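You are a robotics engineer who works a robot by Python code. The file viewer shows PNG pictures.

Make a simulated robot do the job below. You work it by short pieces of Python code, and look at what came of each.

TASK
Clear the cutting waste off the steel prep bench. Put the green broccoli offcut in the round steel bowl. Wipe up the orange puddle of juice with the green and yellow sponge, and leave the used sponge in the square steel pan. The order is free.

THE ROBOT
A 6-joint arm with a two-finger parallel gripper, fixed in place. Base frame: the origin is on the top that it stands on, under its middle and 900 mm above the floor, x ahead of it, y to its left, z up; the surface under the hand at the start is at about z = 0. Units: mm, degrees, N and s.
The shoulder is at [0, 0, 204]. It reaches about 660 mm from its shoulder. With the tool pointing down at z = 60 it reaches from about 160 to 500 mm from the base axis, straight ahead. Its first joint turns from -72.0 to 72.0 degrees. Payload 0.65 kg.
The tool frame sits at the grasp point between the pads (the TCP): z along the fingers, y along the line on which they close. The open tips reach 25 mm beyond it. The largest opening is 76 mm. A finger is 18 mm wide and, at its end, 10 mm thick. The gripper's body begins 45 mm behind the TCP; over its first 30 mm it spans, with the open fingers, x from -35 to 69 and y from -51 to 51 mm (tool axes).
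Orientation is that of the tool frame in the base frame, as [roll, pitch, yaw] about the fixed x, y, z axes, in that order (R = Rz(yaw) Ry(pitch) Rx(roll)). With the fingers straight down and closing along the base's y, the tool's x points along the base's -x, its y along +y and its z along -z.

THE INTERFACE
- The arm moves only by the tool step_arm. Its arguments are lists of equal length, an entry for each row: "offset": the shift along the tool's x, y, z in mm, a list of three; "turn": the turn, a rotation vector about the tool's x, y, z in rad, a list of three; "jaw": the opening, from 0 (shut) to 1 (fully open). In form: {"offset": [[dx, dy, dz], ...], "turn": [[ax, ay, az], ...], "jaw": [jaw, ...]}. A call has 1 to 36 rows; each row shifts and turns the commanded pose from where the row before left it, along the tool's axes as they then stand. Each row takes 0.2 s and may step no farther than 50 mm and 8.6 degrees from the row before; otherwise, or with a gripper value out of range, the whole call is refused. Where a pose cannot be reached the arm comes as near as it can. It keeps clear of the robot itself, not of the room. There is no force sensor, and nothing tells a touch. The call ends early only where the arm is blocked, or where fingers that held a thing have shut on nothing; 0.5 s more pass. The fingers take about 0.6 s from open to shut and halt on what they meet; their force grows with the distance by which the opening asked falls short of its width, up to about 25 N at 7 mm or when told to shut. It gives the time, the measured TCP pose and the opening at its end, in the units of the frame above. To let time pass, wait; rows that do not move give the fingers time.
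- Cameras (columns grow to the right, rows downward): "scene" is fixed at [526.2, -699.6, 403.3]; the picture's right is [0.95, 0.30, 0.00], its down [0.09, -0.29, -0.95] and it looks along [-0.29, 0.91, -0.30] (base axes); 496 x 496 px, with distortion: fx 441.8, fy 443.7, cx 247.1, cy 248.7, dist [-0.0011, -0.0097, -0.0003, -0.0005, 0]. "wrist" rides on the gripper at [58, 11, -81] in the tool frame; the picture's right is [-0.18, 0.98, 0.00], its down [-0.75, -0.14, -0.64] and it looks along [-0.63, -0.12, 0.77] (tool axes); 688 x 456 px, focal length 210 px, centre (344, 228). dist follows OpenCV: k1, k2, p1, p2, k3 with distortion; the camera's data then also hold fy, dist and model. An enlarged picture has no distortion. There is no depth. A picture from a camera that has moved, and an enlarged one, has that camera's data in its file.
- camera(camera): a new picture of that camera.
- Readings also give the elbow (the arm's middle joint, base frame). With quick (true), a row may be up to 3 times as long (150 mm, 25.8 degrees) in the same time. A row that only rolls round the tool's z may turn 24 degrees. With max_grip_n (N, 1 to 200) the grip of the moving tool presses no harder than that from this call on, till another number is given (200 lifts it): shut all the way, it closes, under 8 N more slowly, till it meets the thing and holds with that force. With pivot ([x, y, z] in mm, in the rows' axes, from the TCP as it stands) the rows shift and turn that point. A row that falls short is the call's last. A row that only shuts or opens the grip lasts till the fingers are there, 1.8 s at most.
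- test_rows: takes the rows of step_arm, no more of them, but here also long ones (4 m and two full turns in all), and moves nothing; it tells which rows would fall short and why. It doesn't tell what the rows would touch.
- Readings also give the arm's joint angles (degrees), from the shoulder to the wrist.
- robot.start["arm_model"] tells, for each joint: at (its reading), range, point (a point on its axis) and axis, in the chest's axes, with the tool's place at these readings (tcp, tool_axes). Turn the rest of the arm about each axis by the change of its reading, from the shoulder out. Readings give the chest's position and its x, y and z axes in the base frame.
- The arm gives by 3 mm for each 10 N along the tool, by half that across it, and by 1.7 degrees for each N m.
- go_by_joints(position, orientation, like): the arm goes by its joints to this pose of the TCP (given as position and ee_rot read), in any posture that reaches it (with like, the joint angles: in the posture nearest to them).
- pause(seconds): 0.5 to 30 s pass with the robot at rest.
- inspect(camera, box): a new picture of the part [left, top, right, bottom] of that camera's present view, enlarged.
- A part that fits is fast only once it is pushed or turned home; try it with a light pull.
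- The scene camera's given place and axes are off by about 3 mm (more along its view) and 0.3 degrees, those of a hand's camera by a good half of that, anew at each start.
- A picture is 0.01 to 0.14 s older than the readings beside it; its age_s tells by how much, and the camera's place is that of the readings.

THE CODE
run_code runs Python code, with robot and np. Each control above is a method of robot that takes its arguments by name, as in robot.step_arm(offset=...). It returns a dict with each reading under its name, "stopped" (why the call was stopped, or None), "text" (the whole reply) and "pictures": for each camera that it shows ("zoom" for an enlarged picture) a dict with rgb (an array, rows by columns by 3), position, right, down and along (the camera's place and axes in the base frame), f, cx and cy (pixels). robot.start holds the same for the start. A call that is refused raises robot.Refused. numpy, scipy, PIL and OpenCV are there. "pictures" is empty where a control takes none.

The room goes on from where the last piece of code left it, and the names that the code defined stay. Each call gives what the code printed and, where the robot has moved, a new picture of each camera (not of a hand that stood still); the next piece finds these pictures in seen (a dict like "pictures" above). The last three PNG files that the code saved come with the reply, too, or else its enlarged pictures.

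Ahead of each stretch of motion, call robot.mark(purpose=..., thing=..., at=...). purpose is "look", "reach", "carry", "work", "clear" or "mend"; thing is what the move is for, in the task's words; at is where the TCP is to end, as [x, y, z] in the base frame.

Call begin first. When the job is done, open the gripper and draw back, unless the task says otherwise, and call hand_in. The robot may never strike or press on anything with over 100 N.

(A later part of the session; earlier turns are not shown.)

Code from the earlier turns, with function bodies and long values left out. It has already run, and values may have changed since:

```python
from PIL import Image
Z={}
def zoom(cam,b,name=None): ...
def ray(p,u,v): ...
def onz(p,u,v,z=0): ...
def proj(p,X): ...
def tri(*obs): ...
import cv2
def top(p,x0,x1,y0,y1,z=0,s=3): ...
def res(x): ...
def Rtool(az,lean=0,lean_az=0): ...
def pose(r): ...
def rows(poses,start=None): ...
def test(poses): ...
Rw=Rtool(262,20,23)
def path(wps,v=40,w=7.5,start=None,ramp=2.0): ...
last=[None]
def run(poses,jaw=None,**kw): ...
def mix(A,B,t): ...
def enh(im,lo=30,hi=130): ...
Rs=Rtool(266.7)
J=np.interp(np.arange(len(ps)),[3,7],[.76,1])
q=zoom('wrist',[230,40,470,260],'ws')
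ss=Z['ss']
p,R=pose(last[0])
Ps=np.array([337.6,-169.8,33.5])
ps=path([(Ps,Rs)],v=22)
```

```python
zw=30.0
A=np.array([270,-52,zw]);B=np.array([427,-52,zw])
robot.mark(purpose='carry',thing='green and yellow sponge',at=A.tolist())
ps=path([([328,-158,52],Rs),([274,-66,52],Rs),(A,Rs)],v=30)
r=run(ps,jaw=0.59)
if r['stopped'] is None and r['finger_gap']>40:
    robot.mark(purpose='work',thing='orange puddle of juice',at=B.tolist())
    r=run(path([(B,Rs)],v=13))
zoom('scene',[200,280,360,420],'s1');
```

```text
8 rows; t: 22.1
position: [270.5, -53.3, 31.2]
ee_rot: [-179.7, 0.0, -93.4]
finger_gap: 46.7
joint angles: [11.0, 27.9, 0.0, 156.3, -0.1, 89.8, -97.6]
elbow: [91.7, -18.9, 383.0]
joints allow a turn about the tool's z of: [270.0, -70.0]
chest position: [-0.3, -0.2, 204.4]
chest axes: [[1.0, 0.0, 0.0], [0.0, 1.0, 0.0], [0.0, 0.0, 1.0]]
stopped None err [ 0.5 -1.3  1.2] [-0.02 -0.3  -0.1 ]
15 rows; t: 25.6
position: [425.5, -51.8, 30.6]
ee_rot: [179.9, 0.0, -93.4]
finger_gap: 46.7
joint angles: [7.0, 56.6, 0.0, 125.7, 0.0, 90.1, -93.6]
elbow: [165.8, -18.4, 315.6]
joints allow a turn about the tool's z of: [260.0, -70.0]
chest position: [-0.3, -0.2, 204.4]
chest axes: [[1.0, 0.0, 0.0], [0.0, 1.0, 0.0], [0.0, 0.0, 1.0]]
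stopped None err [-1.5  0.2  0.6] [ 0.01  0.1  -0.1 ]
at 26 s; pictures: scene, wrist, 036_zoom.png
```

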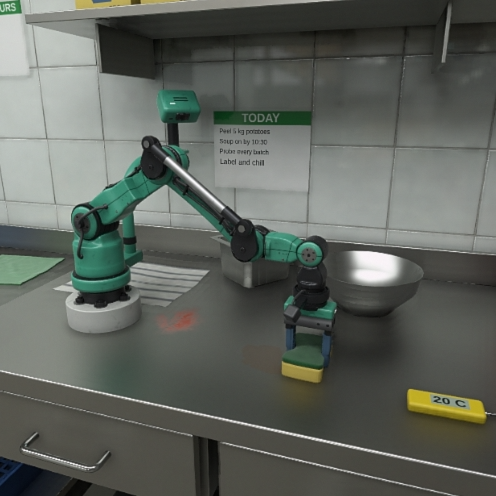

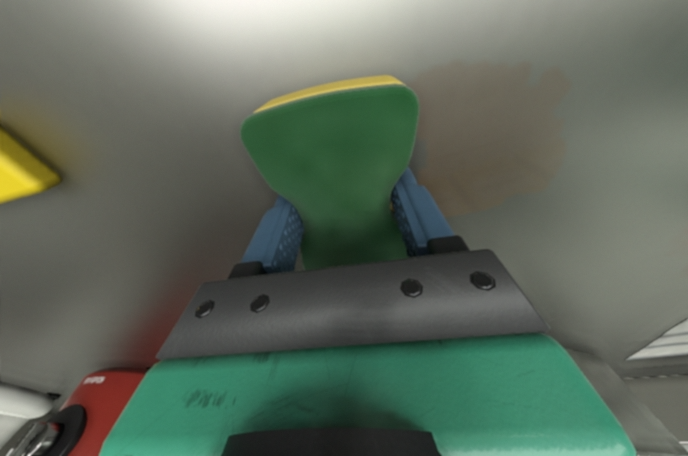

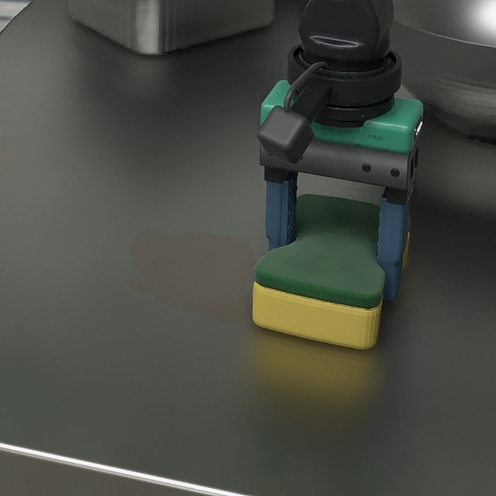

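```python
im1=top(seen['wrist'],230,500,-130,20,s=3)
A=np.array([268,-52,29.3])
robot.mark(purpose='work',thing='orange puddle of juice',at=A.tolist())
r=run(path([([415,-52,29.3],Rs),(A,Rs)],v=13))
q=zoom('scene',[200,280,360,420],'s2')
def chroma(im):
    f=cv2.GaussianBlur(im.astype(np.float32),(0,0),2);d=(f[...,0]-f[...,2]*.5-f[...,1]*.5)
    return np.repeat(np.clip(100+d*14,0,255).astype(np.uint8)[...,None],3,2)
Image.fromarray(np.vstack([np.hstack([Z['s1']['rgb'],q['rgb']]),np.hstack([chroma(Z['s1']['rgb']),chroma(q['rgb'])])])).save('t.png')
Image.fromarray(im1).save('t2.png')
```

```text
15 rows; t: 29.0
position: [267.4, -51.7, 30.9]
ee_rot: [-179.6, 0.0, -93.3]
finger_gap: 46.7
joint angles: [11.0, 27.9, 0.0, 156.9, 0.1, 89.7, -97.6]
elbow: [92.2, -17.7, 379.4]
joints allow a turn about the tool's z of: [270.0, -70.0]
chest position: [-0.3, -0.2, 204.4]
chest axes: [[1.0, 0.0, 0.0], [0.0, 1.0, 0.0], [0.0, 0.0, 1.0]]
stopped None err [-0.6  0.3  1.6] [-0.02 -0.4   0.  ]
at 29 s; pictures: scene, wrist, t.png, t2.png
```

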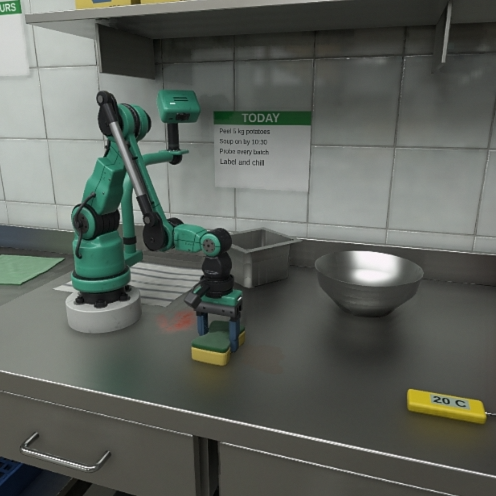

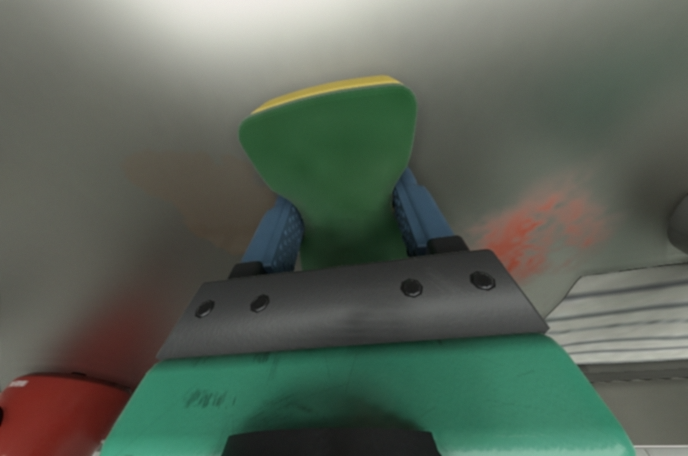

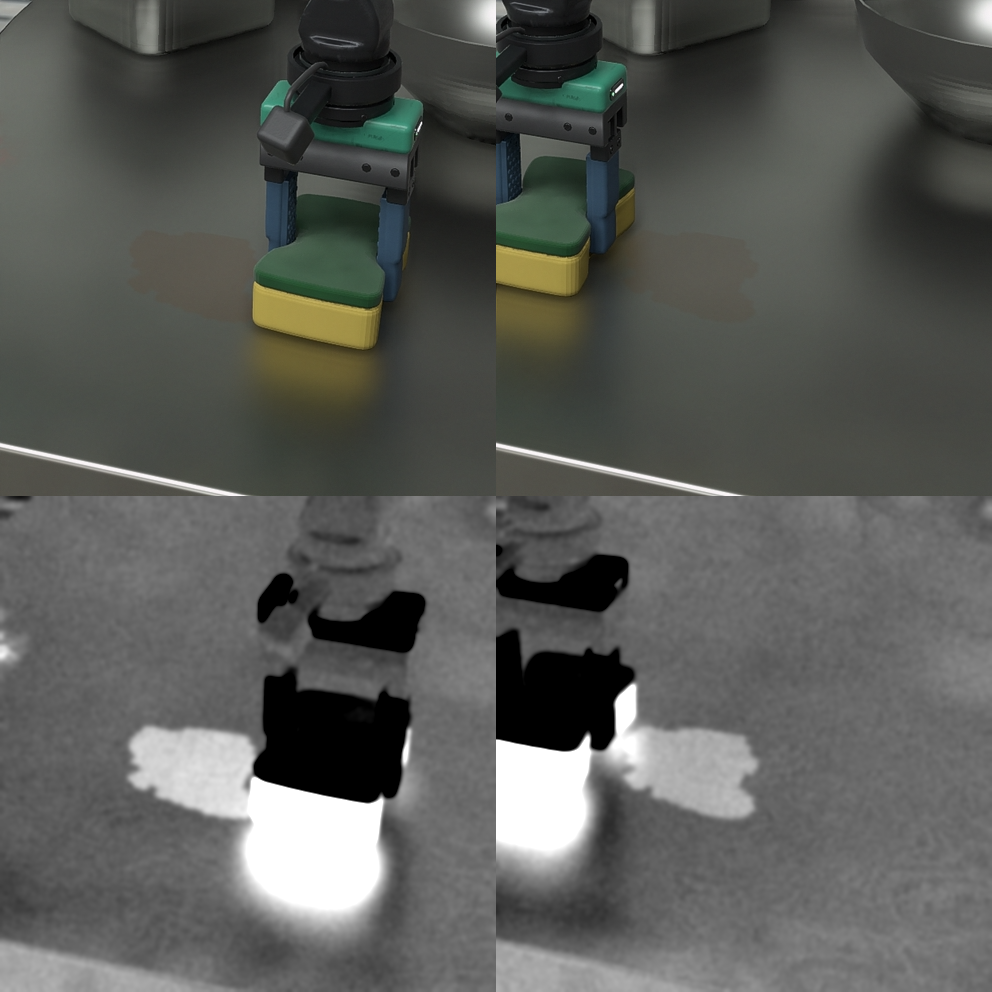

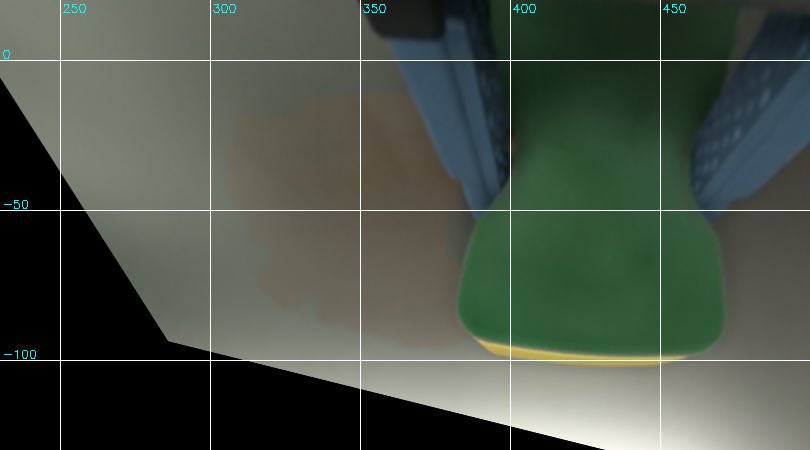

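```python
def tint(q):
    f=q['rgb'].astype(float);d=f[...,0]-.5*f[...,1]-.5*f[...,2]
    return round(d[245:290,175:230].mean()-.5*(d[205:222,175:230].mean()+d[325:345,175:225].mean()),2)
print(tint(Z['s1']),tint(Z['s2']))
B=np.array([428,-53,28.])
robot.mark(purpose='work',thing='orange puddle of juice',at=B.tolist())
r=run(path([([280,-52,28.],Rs),(B,Rs)],v=13))
q=zoom('scene',[200,280,360,420],'s3');print(tint(q))
Image.fromarray(np.hstack([q['rgb'],chroma(q['rgb'])])).save('t.png')
```

```text
8.27 5.55
15 rows; t: 32.3
position: [426.3, -52.6, 29.7]
ee_rot: [179.7, 0.0, -93.5]
finger_gap: 47.2
joint angles: [7.1, 57.2, 0.0, 125.6, 0.0, 90.2, -93.7]
elbow: [168.5, -22.5, 315.3]
joints allow a turn about the tool's z of: [260.0, -70.0]
chest position: [-0.3, -0.2, 204.4]
chest axes: [[1.0, 0.0, 0.0], [0.0, 1.0, 0.0], [0.0, 0.0, 1.0]]
stopped None err [-1.7  0.4  1.7] [ 0.02  0.3  -0.2 ]
3.69
at 32 s; pictures: scene, wrist, t.png
```

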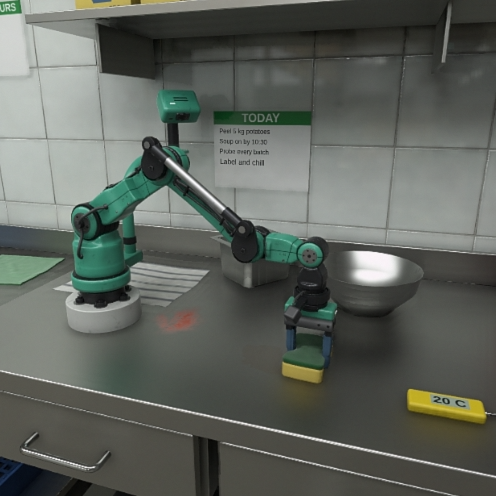

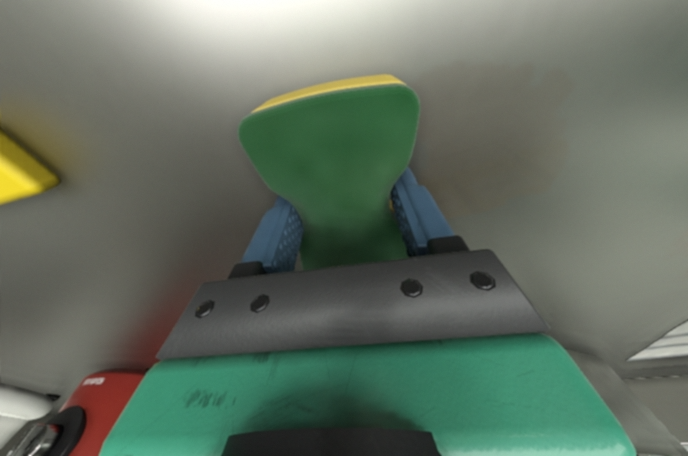

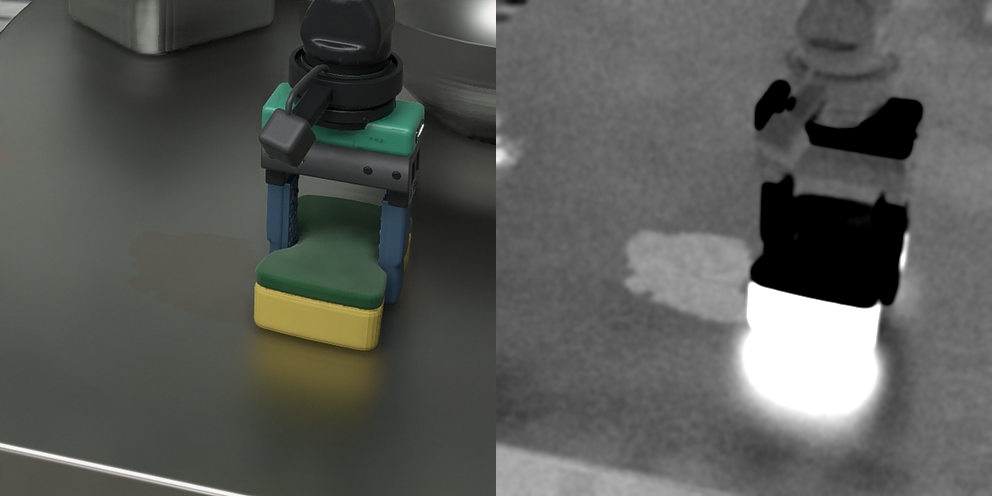

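```python
A=np.array([272,-53,28.]);B=np.array([425,-53,28.])
robot.mark(purpose='work',thing='orange puddle of juice',at=A.tolist())
ps=path([(A,Rs)],v=15,ramp=1.2)+path([(B,Rs)],v=15,start=(A,Rs),ramp=1.2)+path([(A,Rs)],v=15,start=(B,Rs),ramp=1.2)
print(len(ps))
r=run(ps)
q=zoom('scene',[200,280,360,420],'s4');print(tint(q))
Image.fromarray(np.hstack([q['rgb'],chroma(q['rgb'])])).save('t.png')
```

```text
36
36 rows; t: 39.9
position: [271.3, -52.5, 29.5]
ee_rot: [-179.6, 0.1, -93.4]
finger_gap: 47.3
joint angles: [11.0, 29.1, 0.0, 156.6, 0.1, 89.7, -97.7]
elbow: [95.7, -17.5, 381.3]
joints allow a turn about the tool's z of: [270.0, -70.0]
chest position: [-0.3, -0.2, 204.4]
chest axes: [[1.0, 0.0, 0.0], [0.0, 1.0, 0.0], [0.0, 0.0, 1.0]]
stopped None err [-0.7  0.5  1.5] [ 0.08 -0.41 -0.1 ]
1.4
at 40 s; pictures: scene, wrist, t.png
```

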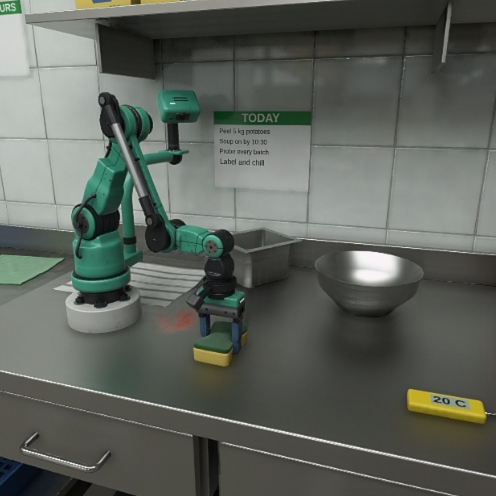

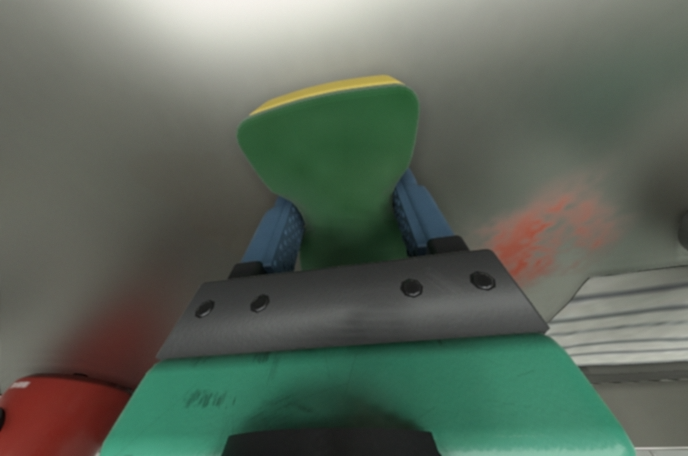

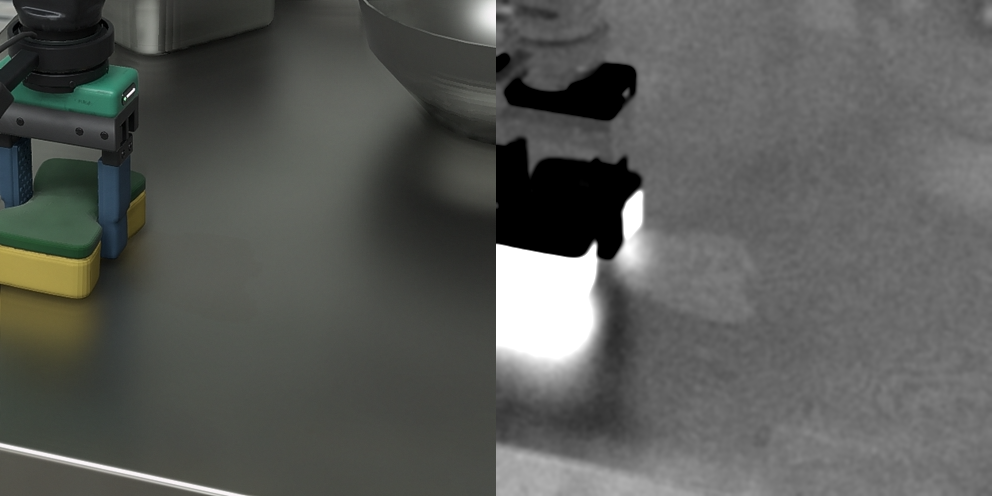

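```python
robot.mark(purpose='work',thing='orange puddle of juice',at=A.tolist())
ps=path([(B,Rs)],v=13,ramp=1.2)+path([(A,Rs)],v=13,start=(B,Rs),ramp=1.2)
r=run(ps)
q=zoom('scene',[200,280,360,420],'s5');print(tint(q))
Image.fromarray(np.hstack([q['rgb'],chroma(q['rgb'])])).save('t.png')
Image.fromarray(top(Z['pan'],100,360,170,440,z=101,s=2.5)).save('t2.png')
```

```text
26 rows; t: 45.5
position: [271.0, -52.3, 29.5]
ee_rot: [-179.6, 0.1, -93.4]
finger_gap: 47.3
joint angles: [11.0, 29.0, 0.0, 156.7, 0.0, 89.7, -97.6]
elbow: [95.7, -17.5, 381.3]
joints allow a turn about the tool's z of: [270.0, -70.0]
chest position: [-0.3, -0.2, 204.4]
chest axes: [[1.0, 0.0, 0.0], [0.0, 1.0, 0.0], [0.0, 0.0, 1.0]]
stopped None err [-1.   0.7  1.5] [ 0.08 -0.41 -0.1 ]
0.81
at 46 s; pictures: scene, wrist, t.png, t2.png
```

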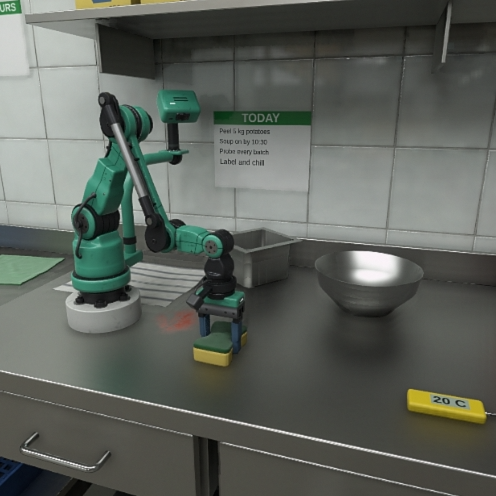

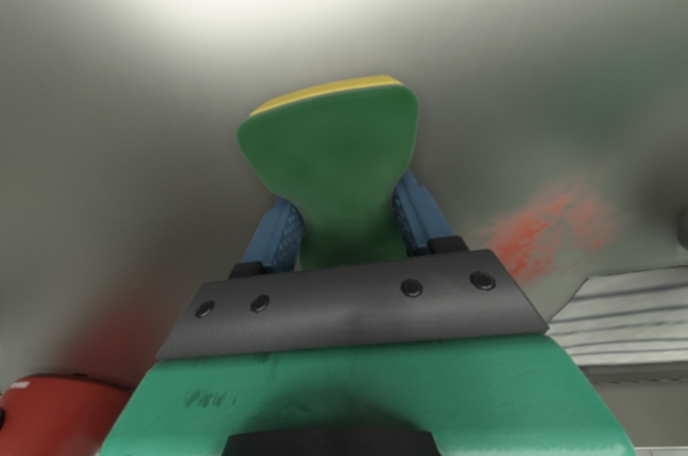

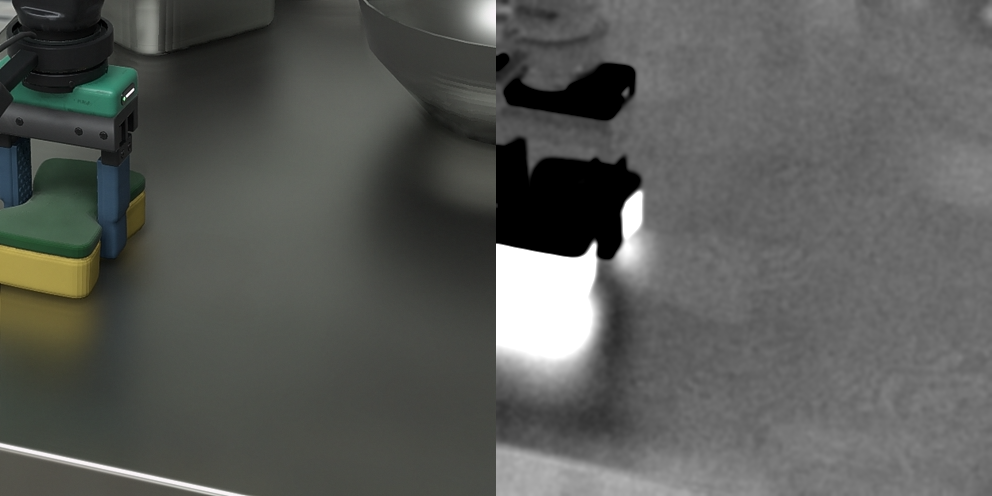

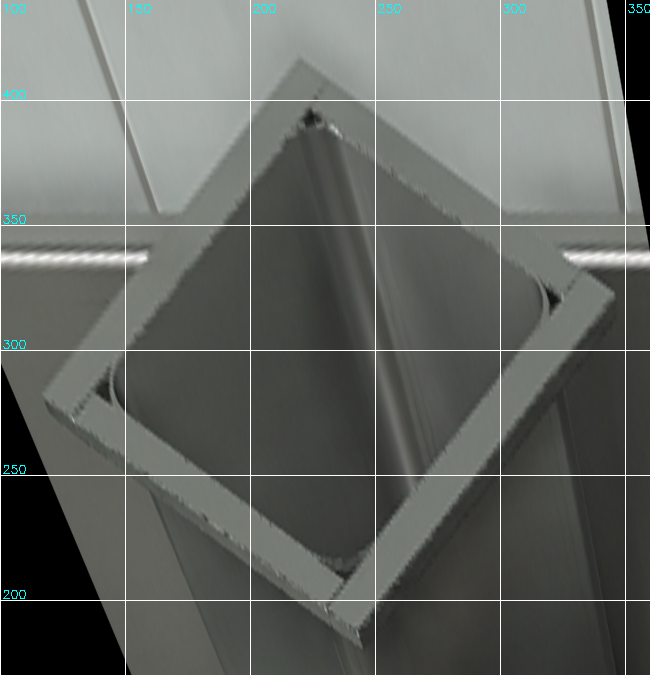

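```python
sc=seen['scene']
print('wall foot',onz(sc,470,283),onz(sc,305,268))
for u in [(300,28),(155,38),(440,24),(443,70)]:
    o,d=ray(sc,*u);print(u,o+d*(450-o[1])/d[1])
for z in [560,580]: print(onz(sc,20,11,z))
Rp=Rtool(233.2);Pp=np.array([231,304,150.])
ps=path([([272,-42,95],mix(Rs,Rp,.03)),([270,80,165],mix(Rs,Rp,.4)),([243,265,168],mix(Rs,Rp,.95)),(Pp,Rp)])
test(ps+[([231,304,38],Rp)])
```

```text
wall foot [743.04 422.4    0.  ] [339.2  406.97  -0.  ]
(300, 28) [295.93 450.   587.81]
(155, 38) [-92.47 450.   582.43]
(440, 24) [607.07 450.   580.9 ]
(443, 70) [624.72 450.   486.98]
[-86.53 -25.74 560.  ]
[-164.74   60.27  580.  ]
every row is in reach
at 46 s; pictures: scene, wrist
```

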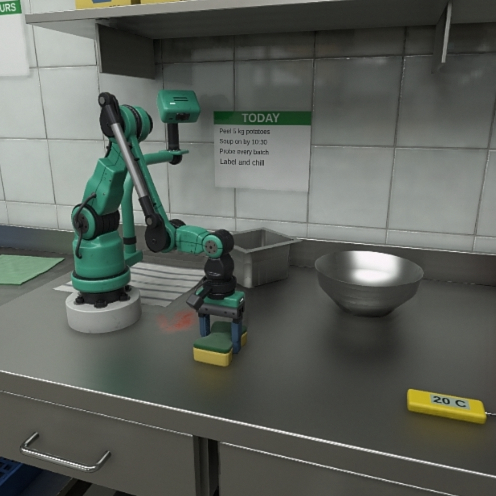

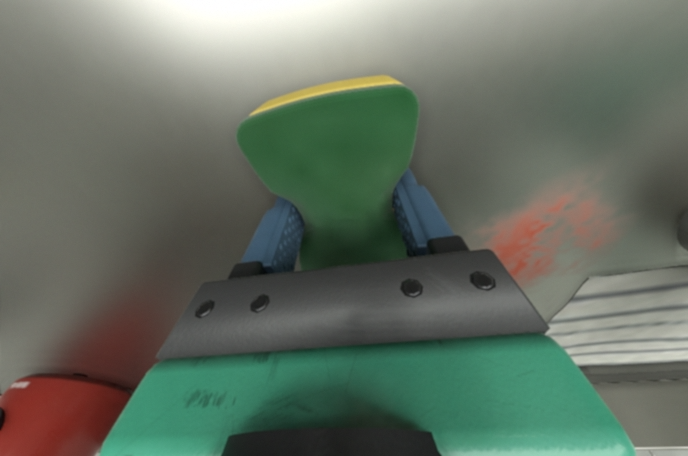

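```python
robot.mark(purpose='carry',thing='used green and yellow sponge',at=[231,304,38])
r=run(ps)
w=robot.camera(camera='wrist')['pictures']['wrist']
Image.fromarray(enh(top(w,100,360,170,440,z=101,s=2.5),10,170)).save('t2.png')
q=zoom('scene',[200,280,360,420],'s6');print(tint(q))
q=zoom('scene',[170,280,360,430],'s7')
Image.fromarray(np.hstack([q['rgb'],chroma(q['rgb'])])).save('t.png')
Image.fromarray(zoom('scene',[190,150,340,300],'sp')['rgb']).save('t3.png')
```

```text
14 rows; t: 48.8
position: [231.2, 303.6, 149.8]
ee_rot: [180.0, 0.0, -126.9]
finger_gap: 47.0
joint angles: [-52.7, 27.5, 0.0, 109.0, 0.1, 90.0, -0.4]
elbow: [53.1, 73.9, 381.0]
joints allow a turn about the tool's z of: [170.0, -170.0]
chest position: [-0.3, -0.2, 204.4]
chest axes: [[1.0, 0.0, 0.0], [0.0, 1.0, 0.0], [0.0, 0.0, 1.0]]
stopped None err [ 0.2 -0.4 -0.2] [ 0.   0.  -0.1]
0.67
at 49 s; pictures: scene, wrist, t2.png, t.png, t3.png
```

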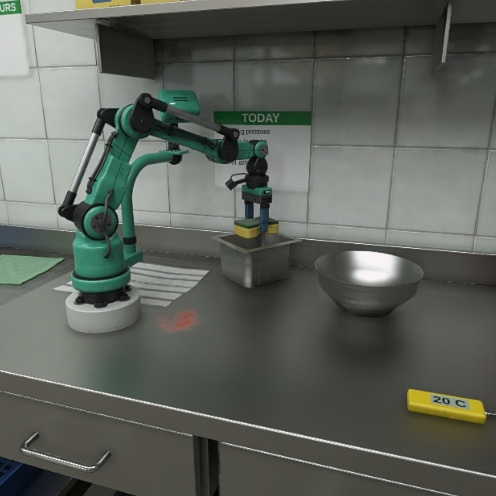

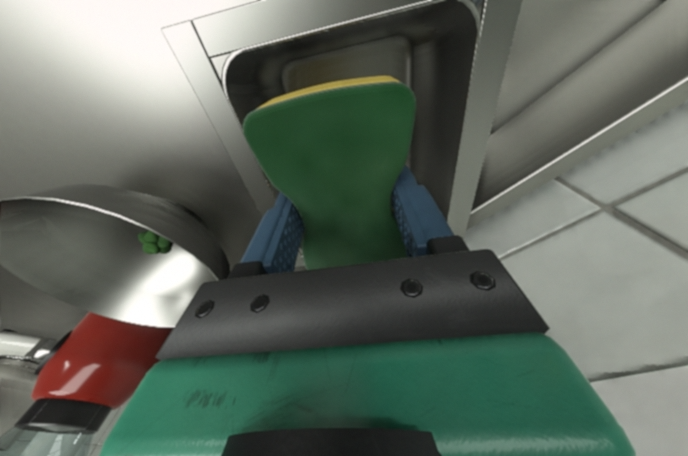

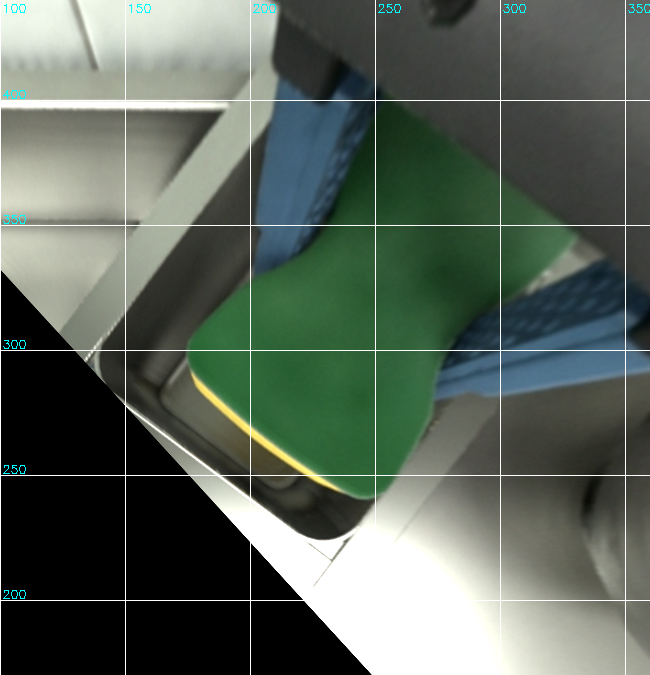

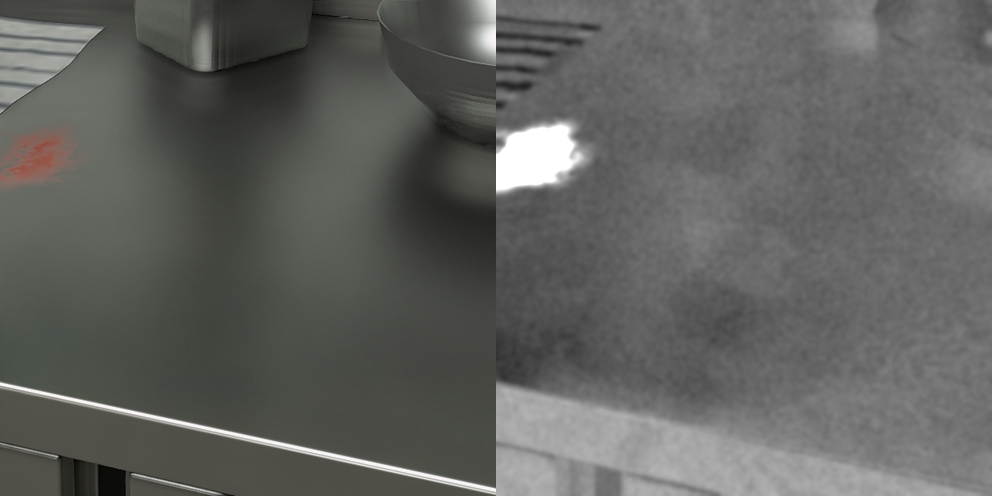

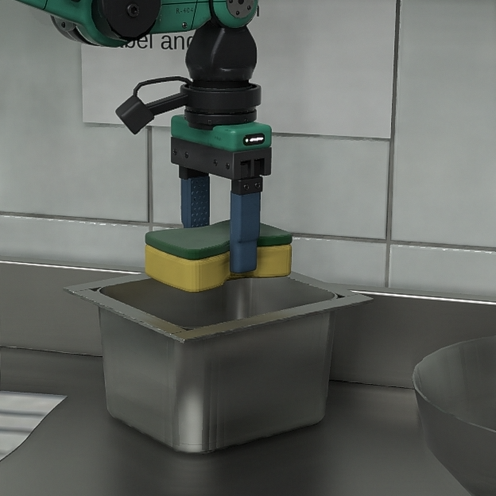

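```python
p,R=pose(last[0])
print(tri((w,162,28),(Z['pan'],192,225)))
for z in [98,101]:
    print(z)
    for n,u in dict(near1=(260,47),near2=(420,5),left1=(226,90),left2=(265,175),right1=(478,40),right2=(449,205),corner=(162,28)).items():
        print(n,R.T@(onz(w,*u,z)-p))
    print([R.T@(onz(Z['pan'],*u,z)-p) for u in [(19,153),(192,225),(463,167),(277,105)]])
print('floor',[R.T@(onz(w,*u,3)-p) for u in [(284,70),(410,45),(350,46)]])
sp=Z['sp']
print(proj(sp,p+R@[0,-33.5,25]),proj(sp,p+R@[0,33.5,25]))
```

```text
(array([238.7, 195.6,  98.3]), [1.4, 1.4])
98
near1 [ 68.5  -28.65  51.8 ]
near2 [68.66 46.61 51.8 ]
left1 [ 55.53 -54.13  51.8 ]
left2 [  5.7  -54.28  51.8 ]
right1 [51.82 74.24 51.8 ]
right2 [-43.33  73.08  51.8 ]
corner [ 83.02 -70.17  51.8 ]
[array([82.56, 84.49, 51.8 ]), array([ 79.67, -70.22,  51.8 ]), array([-91.47, -72.47,  51.8 ]), array([-90.53,  84.5 ,  51.8 ])]
101
near1 [ 68.29 -27.77  48.8 ]
near2 [68.45 45.8  48.8 ]
left1 [ 55.62 -52.68  48.8 ]
left2 [  6.9  -52.83  48.8 ]
right1 [51.99 72.81 48.8 ]
right2 [-41.03  71.67  48.8 ]
corner [ 82.49 -68.36  48.8 ]
[array([87.89, 75.42, 48.8 ]), array([ 85.03, -77.77,  48.8 ]), array([-84.43, -79.99,  48.8 ]), array([-83.5 ,  75.43,  48.8 ])]
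floor [array([ 57.  , -42.55, 146.8 ]), array([ 53.56,  65.19, 146.8 ]), array([ 62.02,  16.6 , 146.8 ])]
[244.32 270.94] [190.26 251.95]
at 49 s; pictures: none, as the robot has not moved
```

```python
Pf=p+R@[-7,7,0];Pf[2]=35.5;print(Pf)
robot.mark(purpose='carry',thing='used green and yellow sponge',at=Pf.tolist())
r=run(path([([Pf[0],Pf[1],110],Rp),(Pf,Rp)],v=25))
zoom('scene',[190,160,340,310],'sp2');
```

```text
[229.81 313.4   35.5 ]
7 rows; t: 50.6
position: [229.8, 313.6, 36.0]
ee_rot: [179.9, 0.0, -126.9]
finger_gap: 47.0
joint angles: [-53.7, 46.7, 0.0, 134.3, 0.2, 90.0, 0.6]
elbow: [85.2, 116.5, 337.9]
joints allow a turn about the tool's z of: [170.0, -170.0]
chest position: [-0.3, -0.2, 204.4]
chest axes: [[1.0, 0.0, 0.0], [0.0, 1.0, 0.0], [0.0, 0.0, 1.0]]
stopped None err [-0.01  0.2   0.5 ] [ 0.06  0.08 -0.1 ]
at 51 s; pictures: scene, wrist, 059_zoom.png
```

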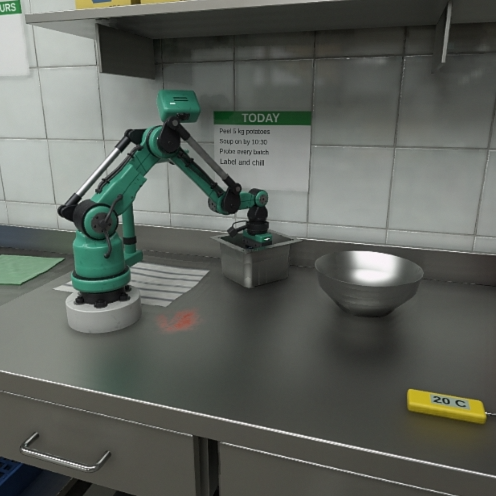

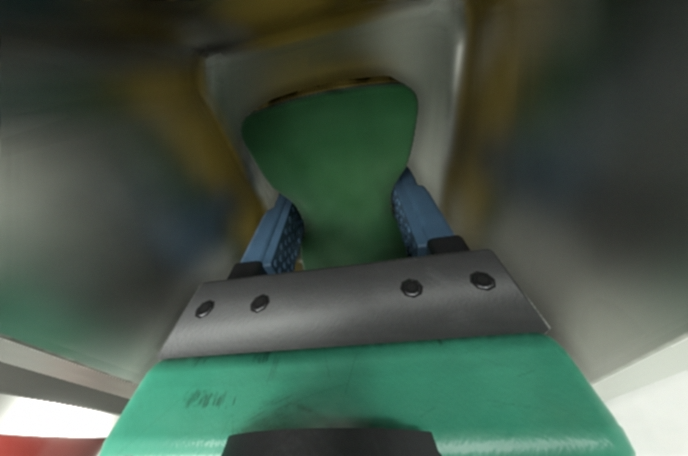

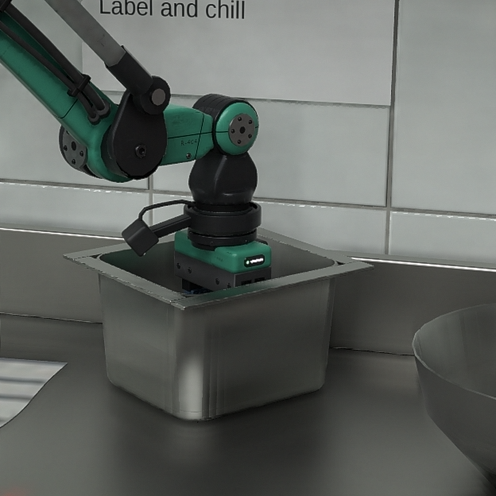

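```python
Pe=np.array([Pf[0],Pf[1],205.])
robot.mark(purpose='clear',thing='used green and yellow sponge',at=Pe.tolist())
r=run([(Pf,Rp)]+path([(Pe,Rp)],v=35),jaw=1.0)
q=zoom('scene',[205,205,310,310],'pan2');q2=zoom('scene',[200,200,440,340],'c2')
Image.fromarray(np.vstack([np.hstack([Z['pan']['rgb'],q['rgb']]),np.hstack([Z['c']['rgb'],q2['rgb']])])).save('t.png')
```

```text
8 rows; t: 53.3
position: [229.4, 312.4, 205.2]
ee_rot: [179.9, 0.0, -126.9]
finger_gap: 76.1
joint angles: [-53.7, 26.4, 0.0, 93.4, 0.2, 90.0, 0.6]
elbow: [52.4, 73.8, 381.9]
joints allow a turn about the tool's z of: [170.0, -170.0]
chest position: [-0.3, -0.2, 204.4]
chest axes: [[1.0, 0.0, 0.0], [0.0, 1.0, 0.0], [0.0, 0.0, 1.0]]
stopped None err [-0.41 -1.    0.2 ] [ 0.06  0.08 -0.1 ]
at 53 s; pictures: scene, wrist, t.png
```

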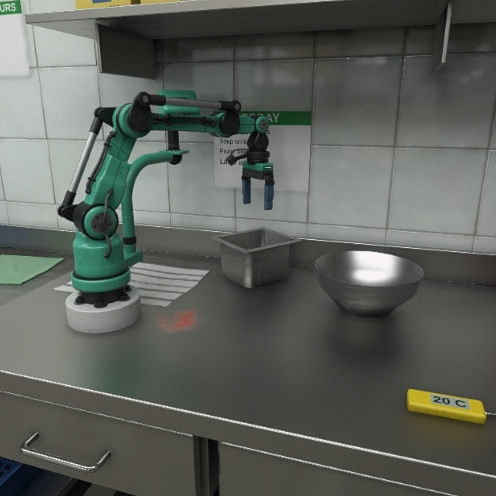

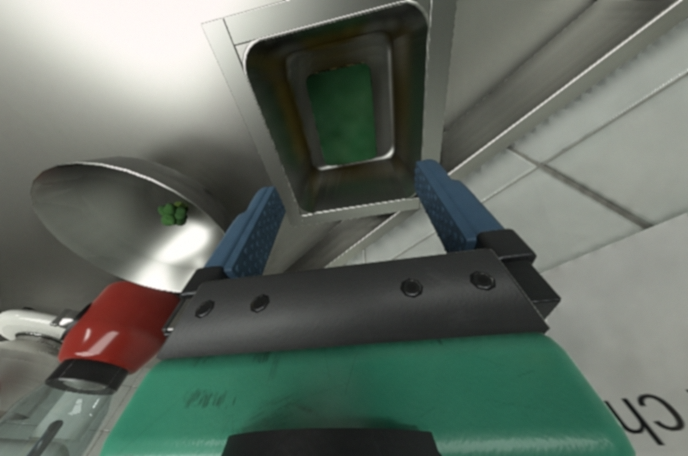

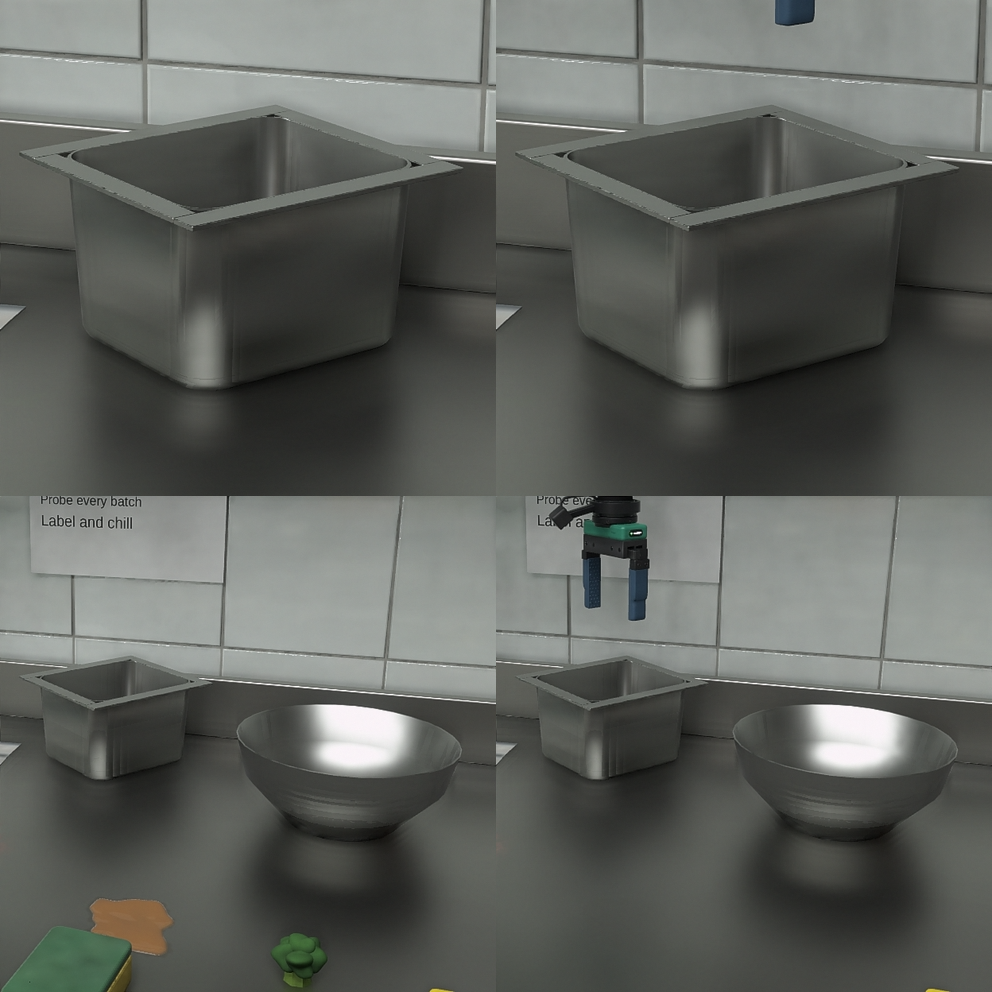

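Request:
hand_in()

```text
Handed in.
```

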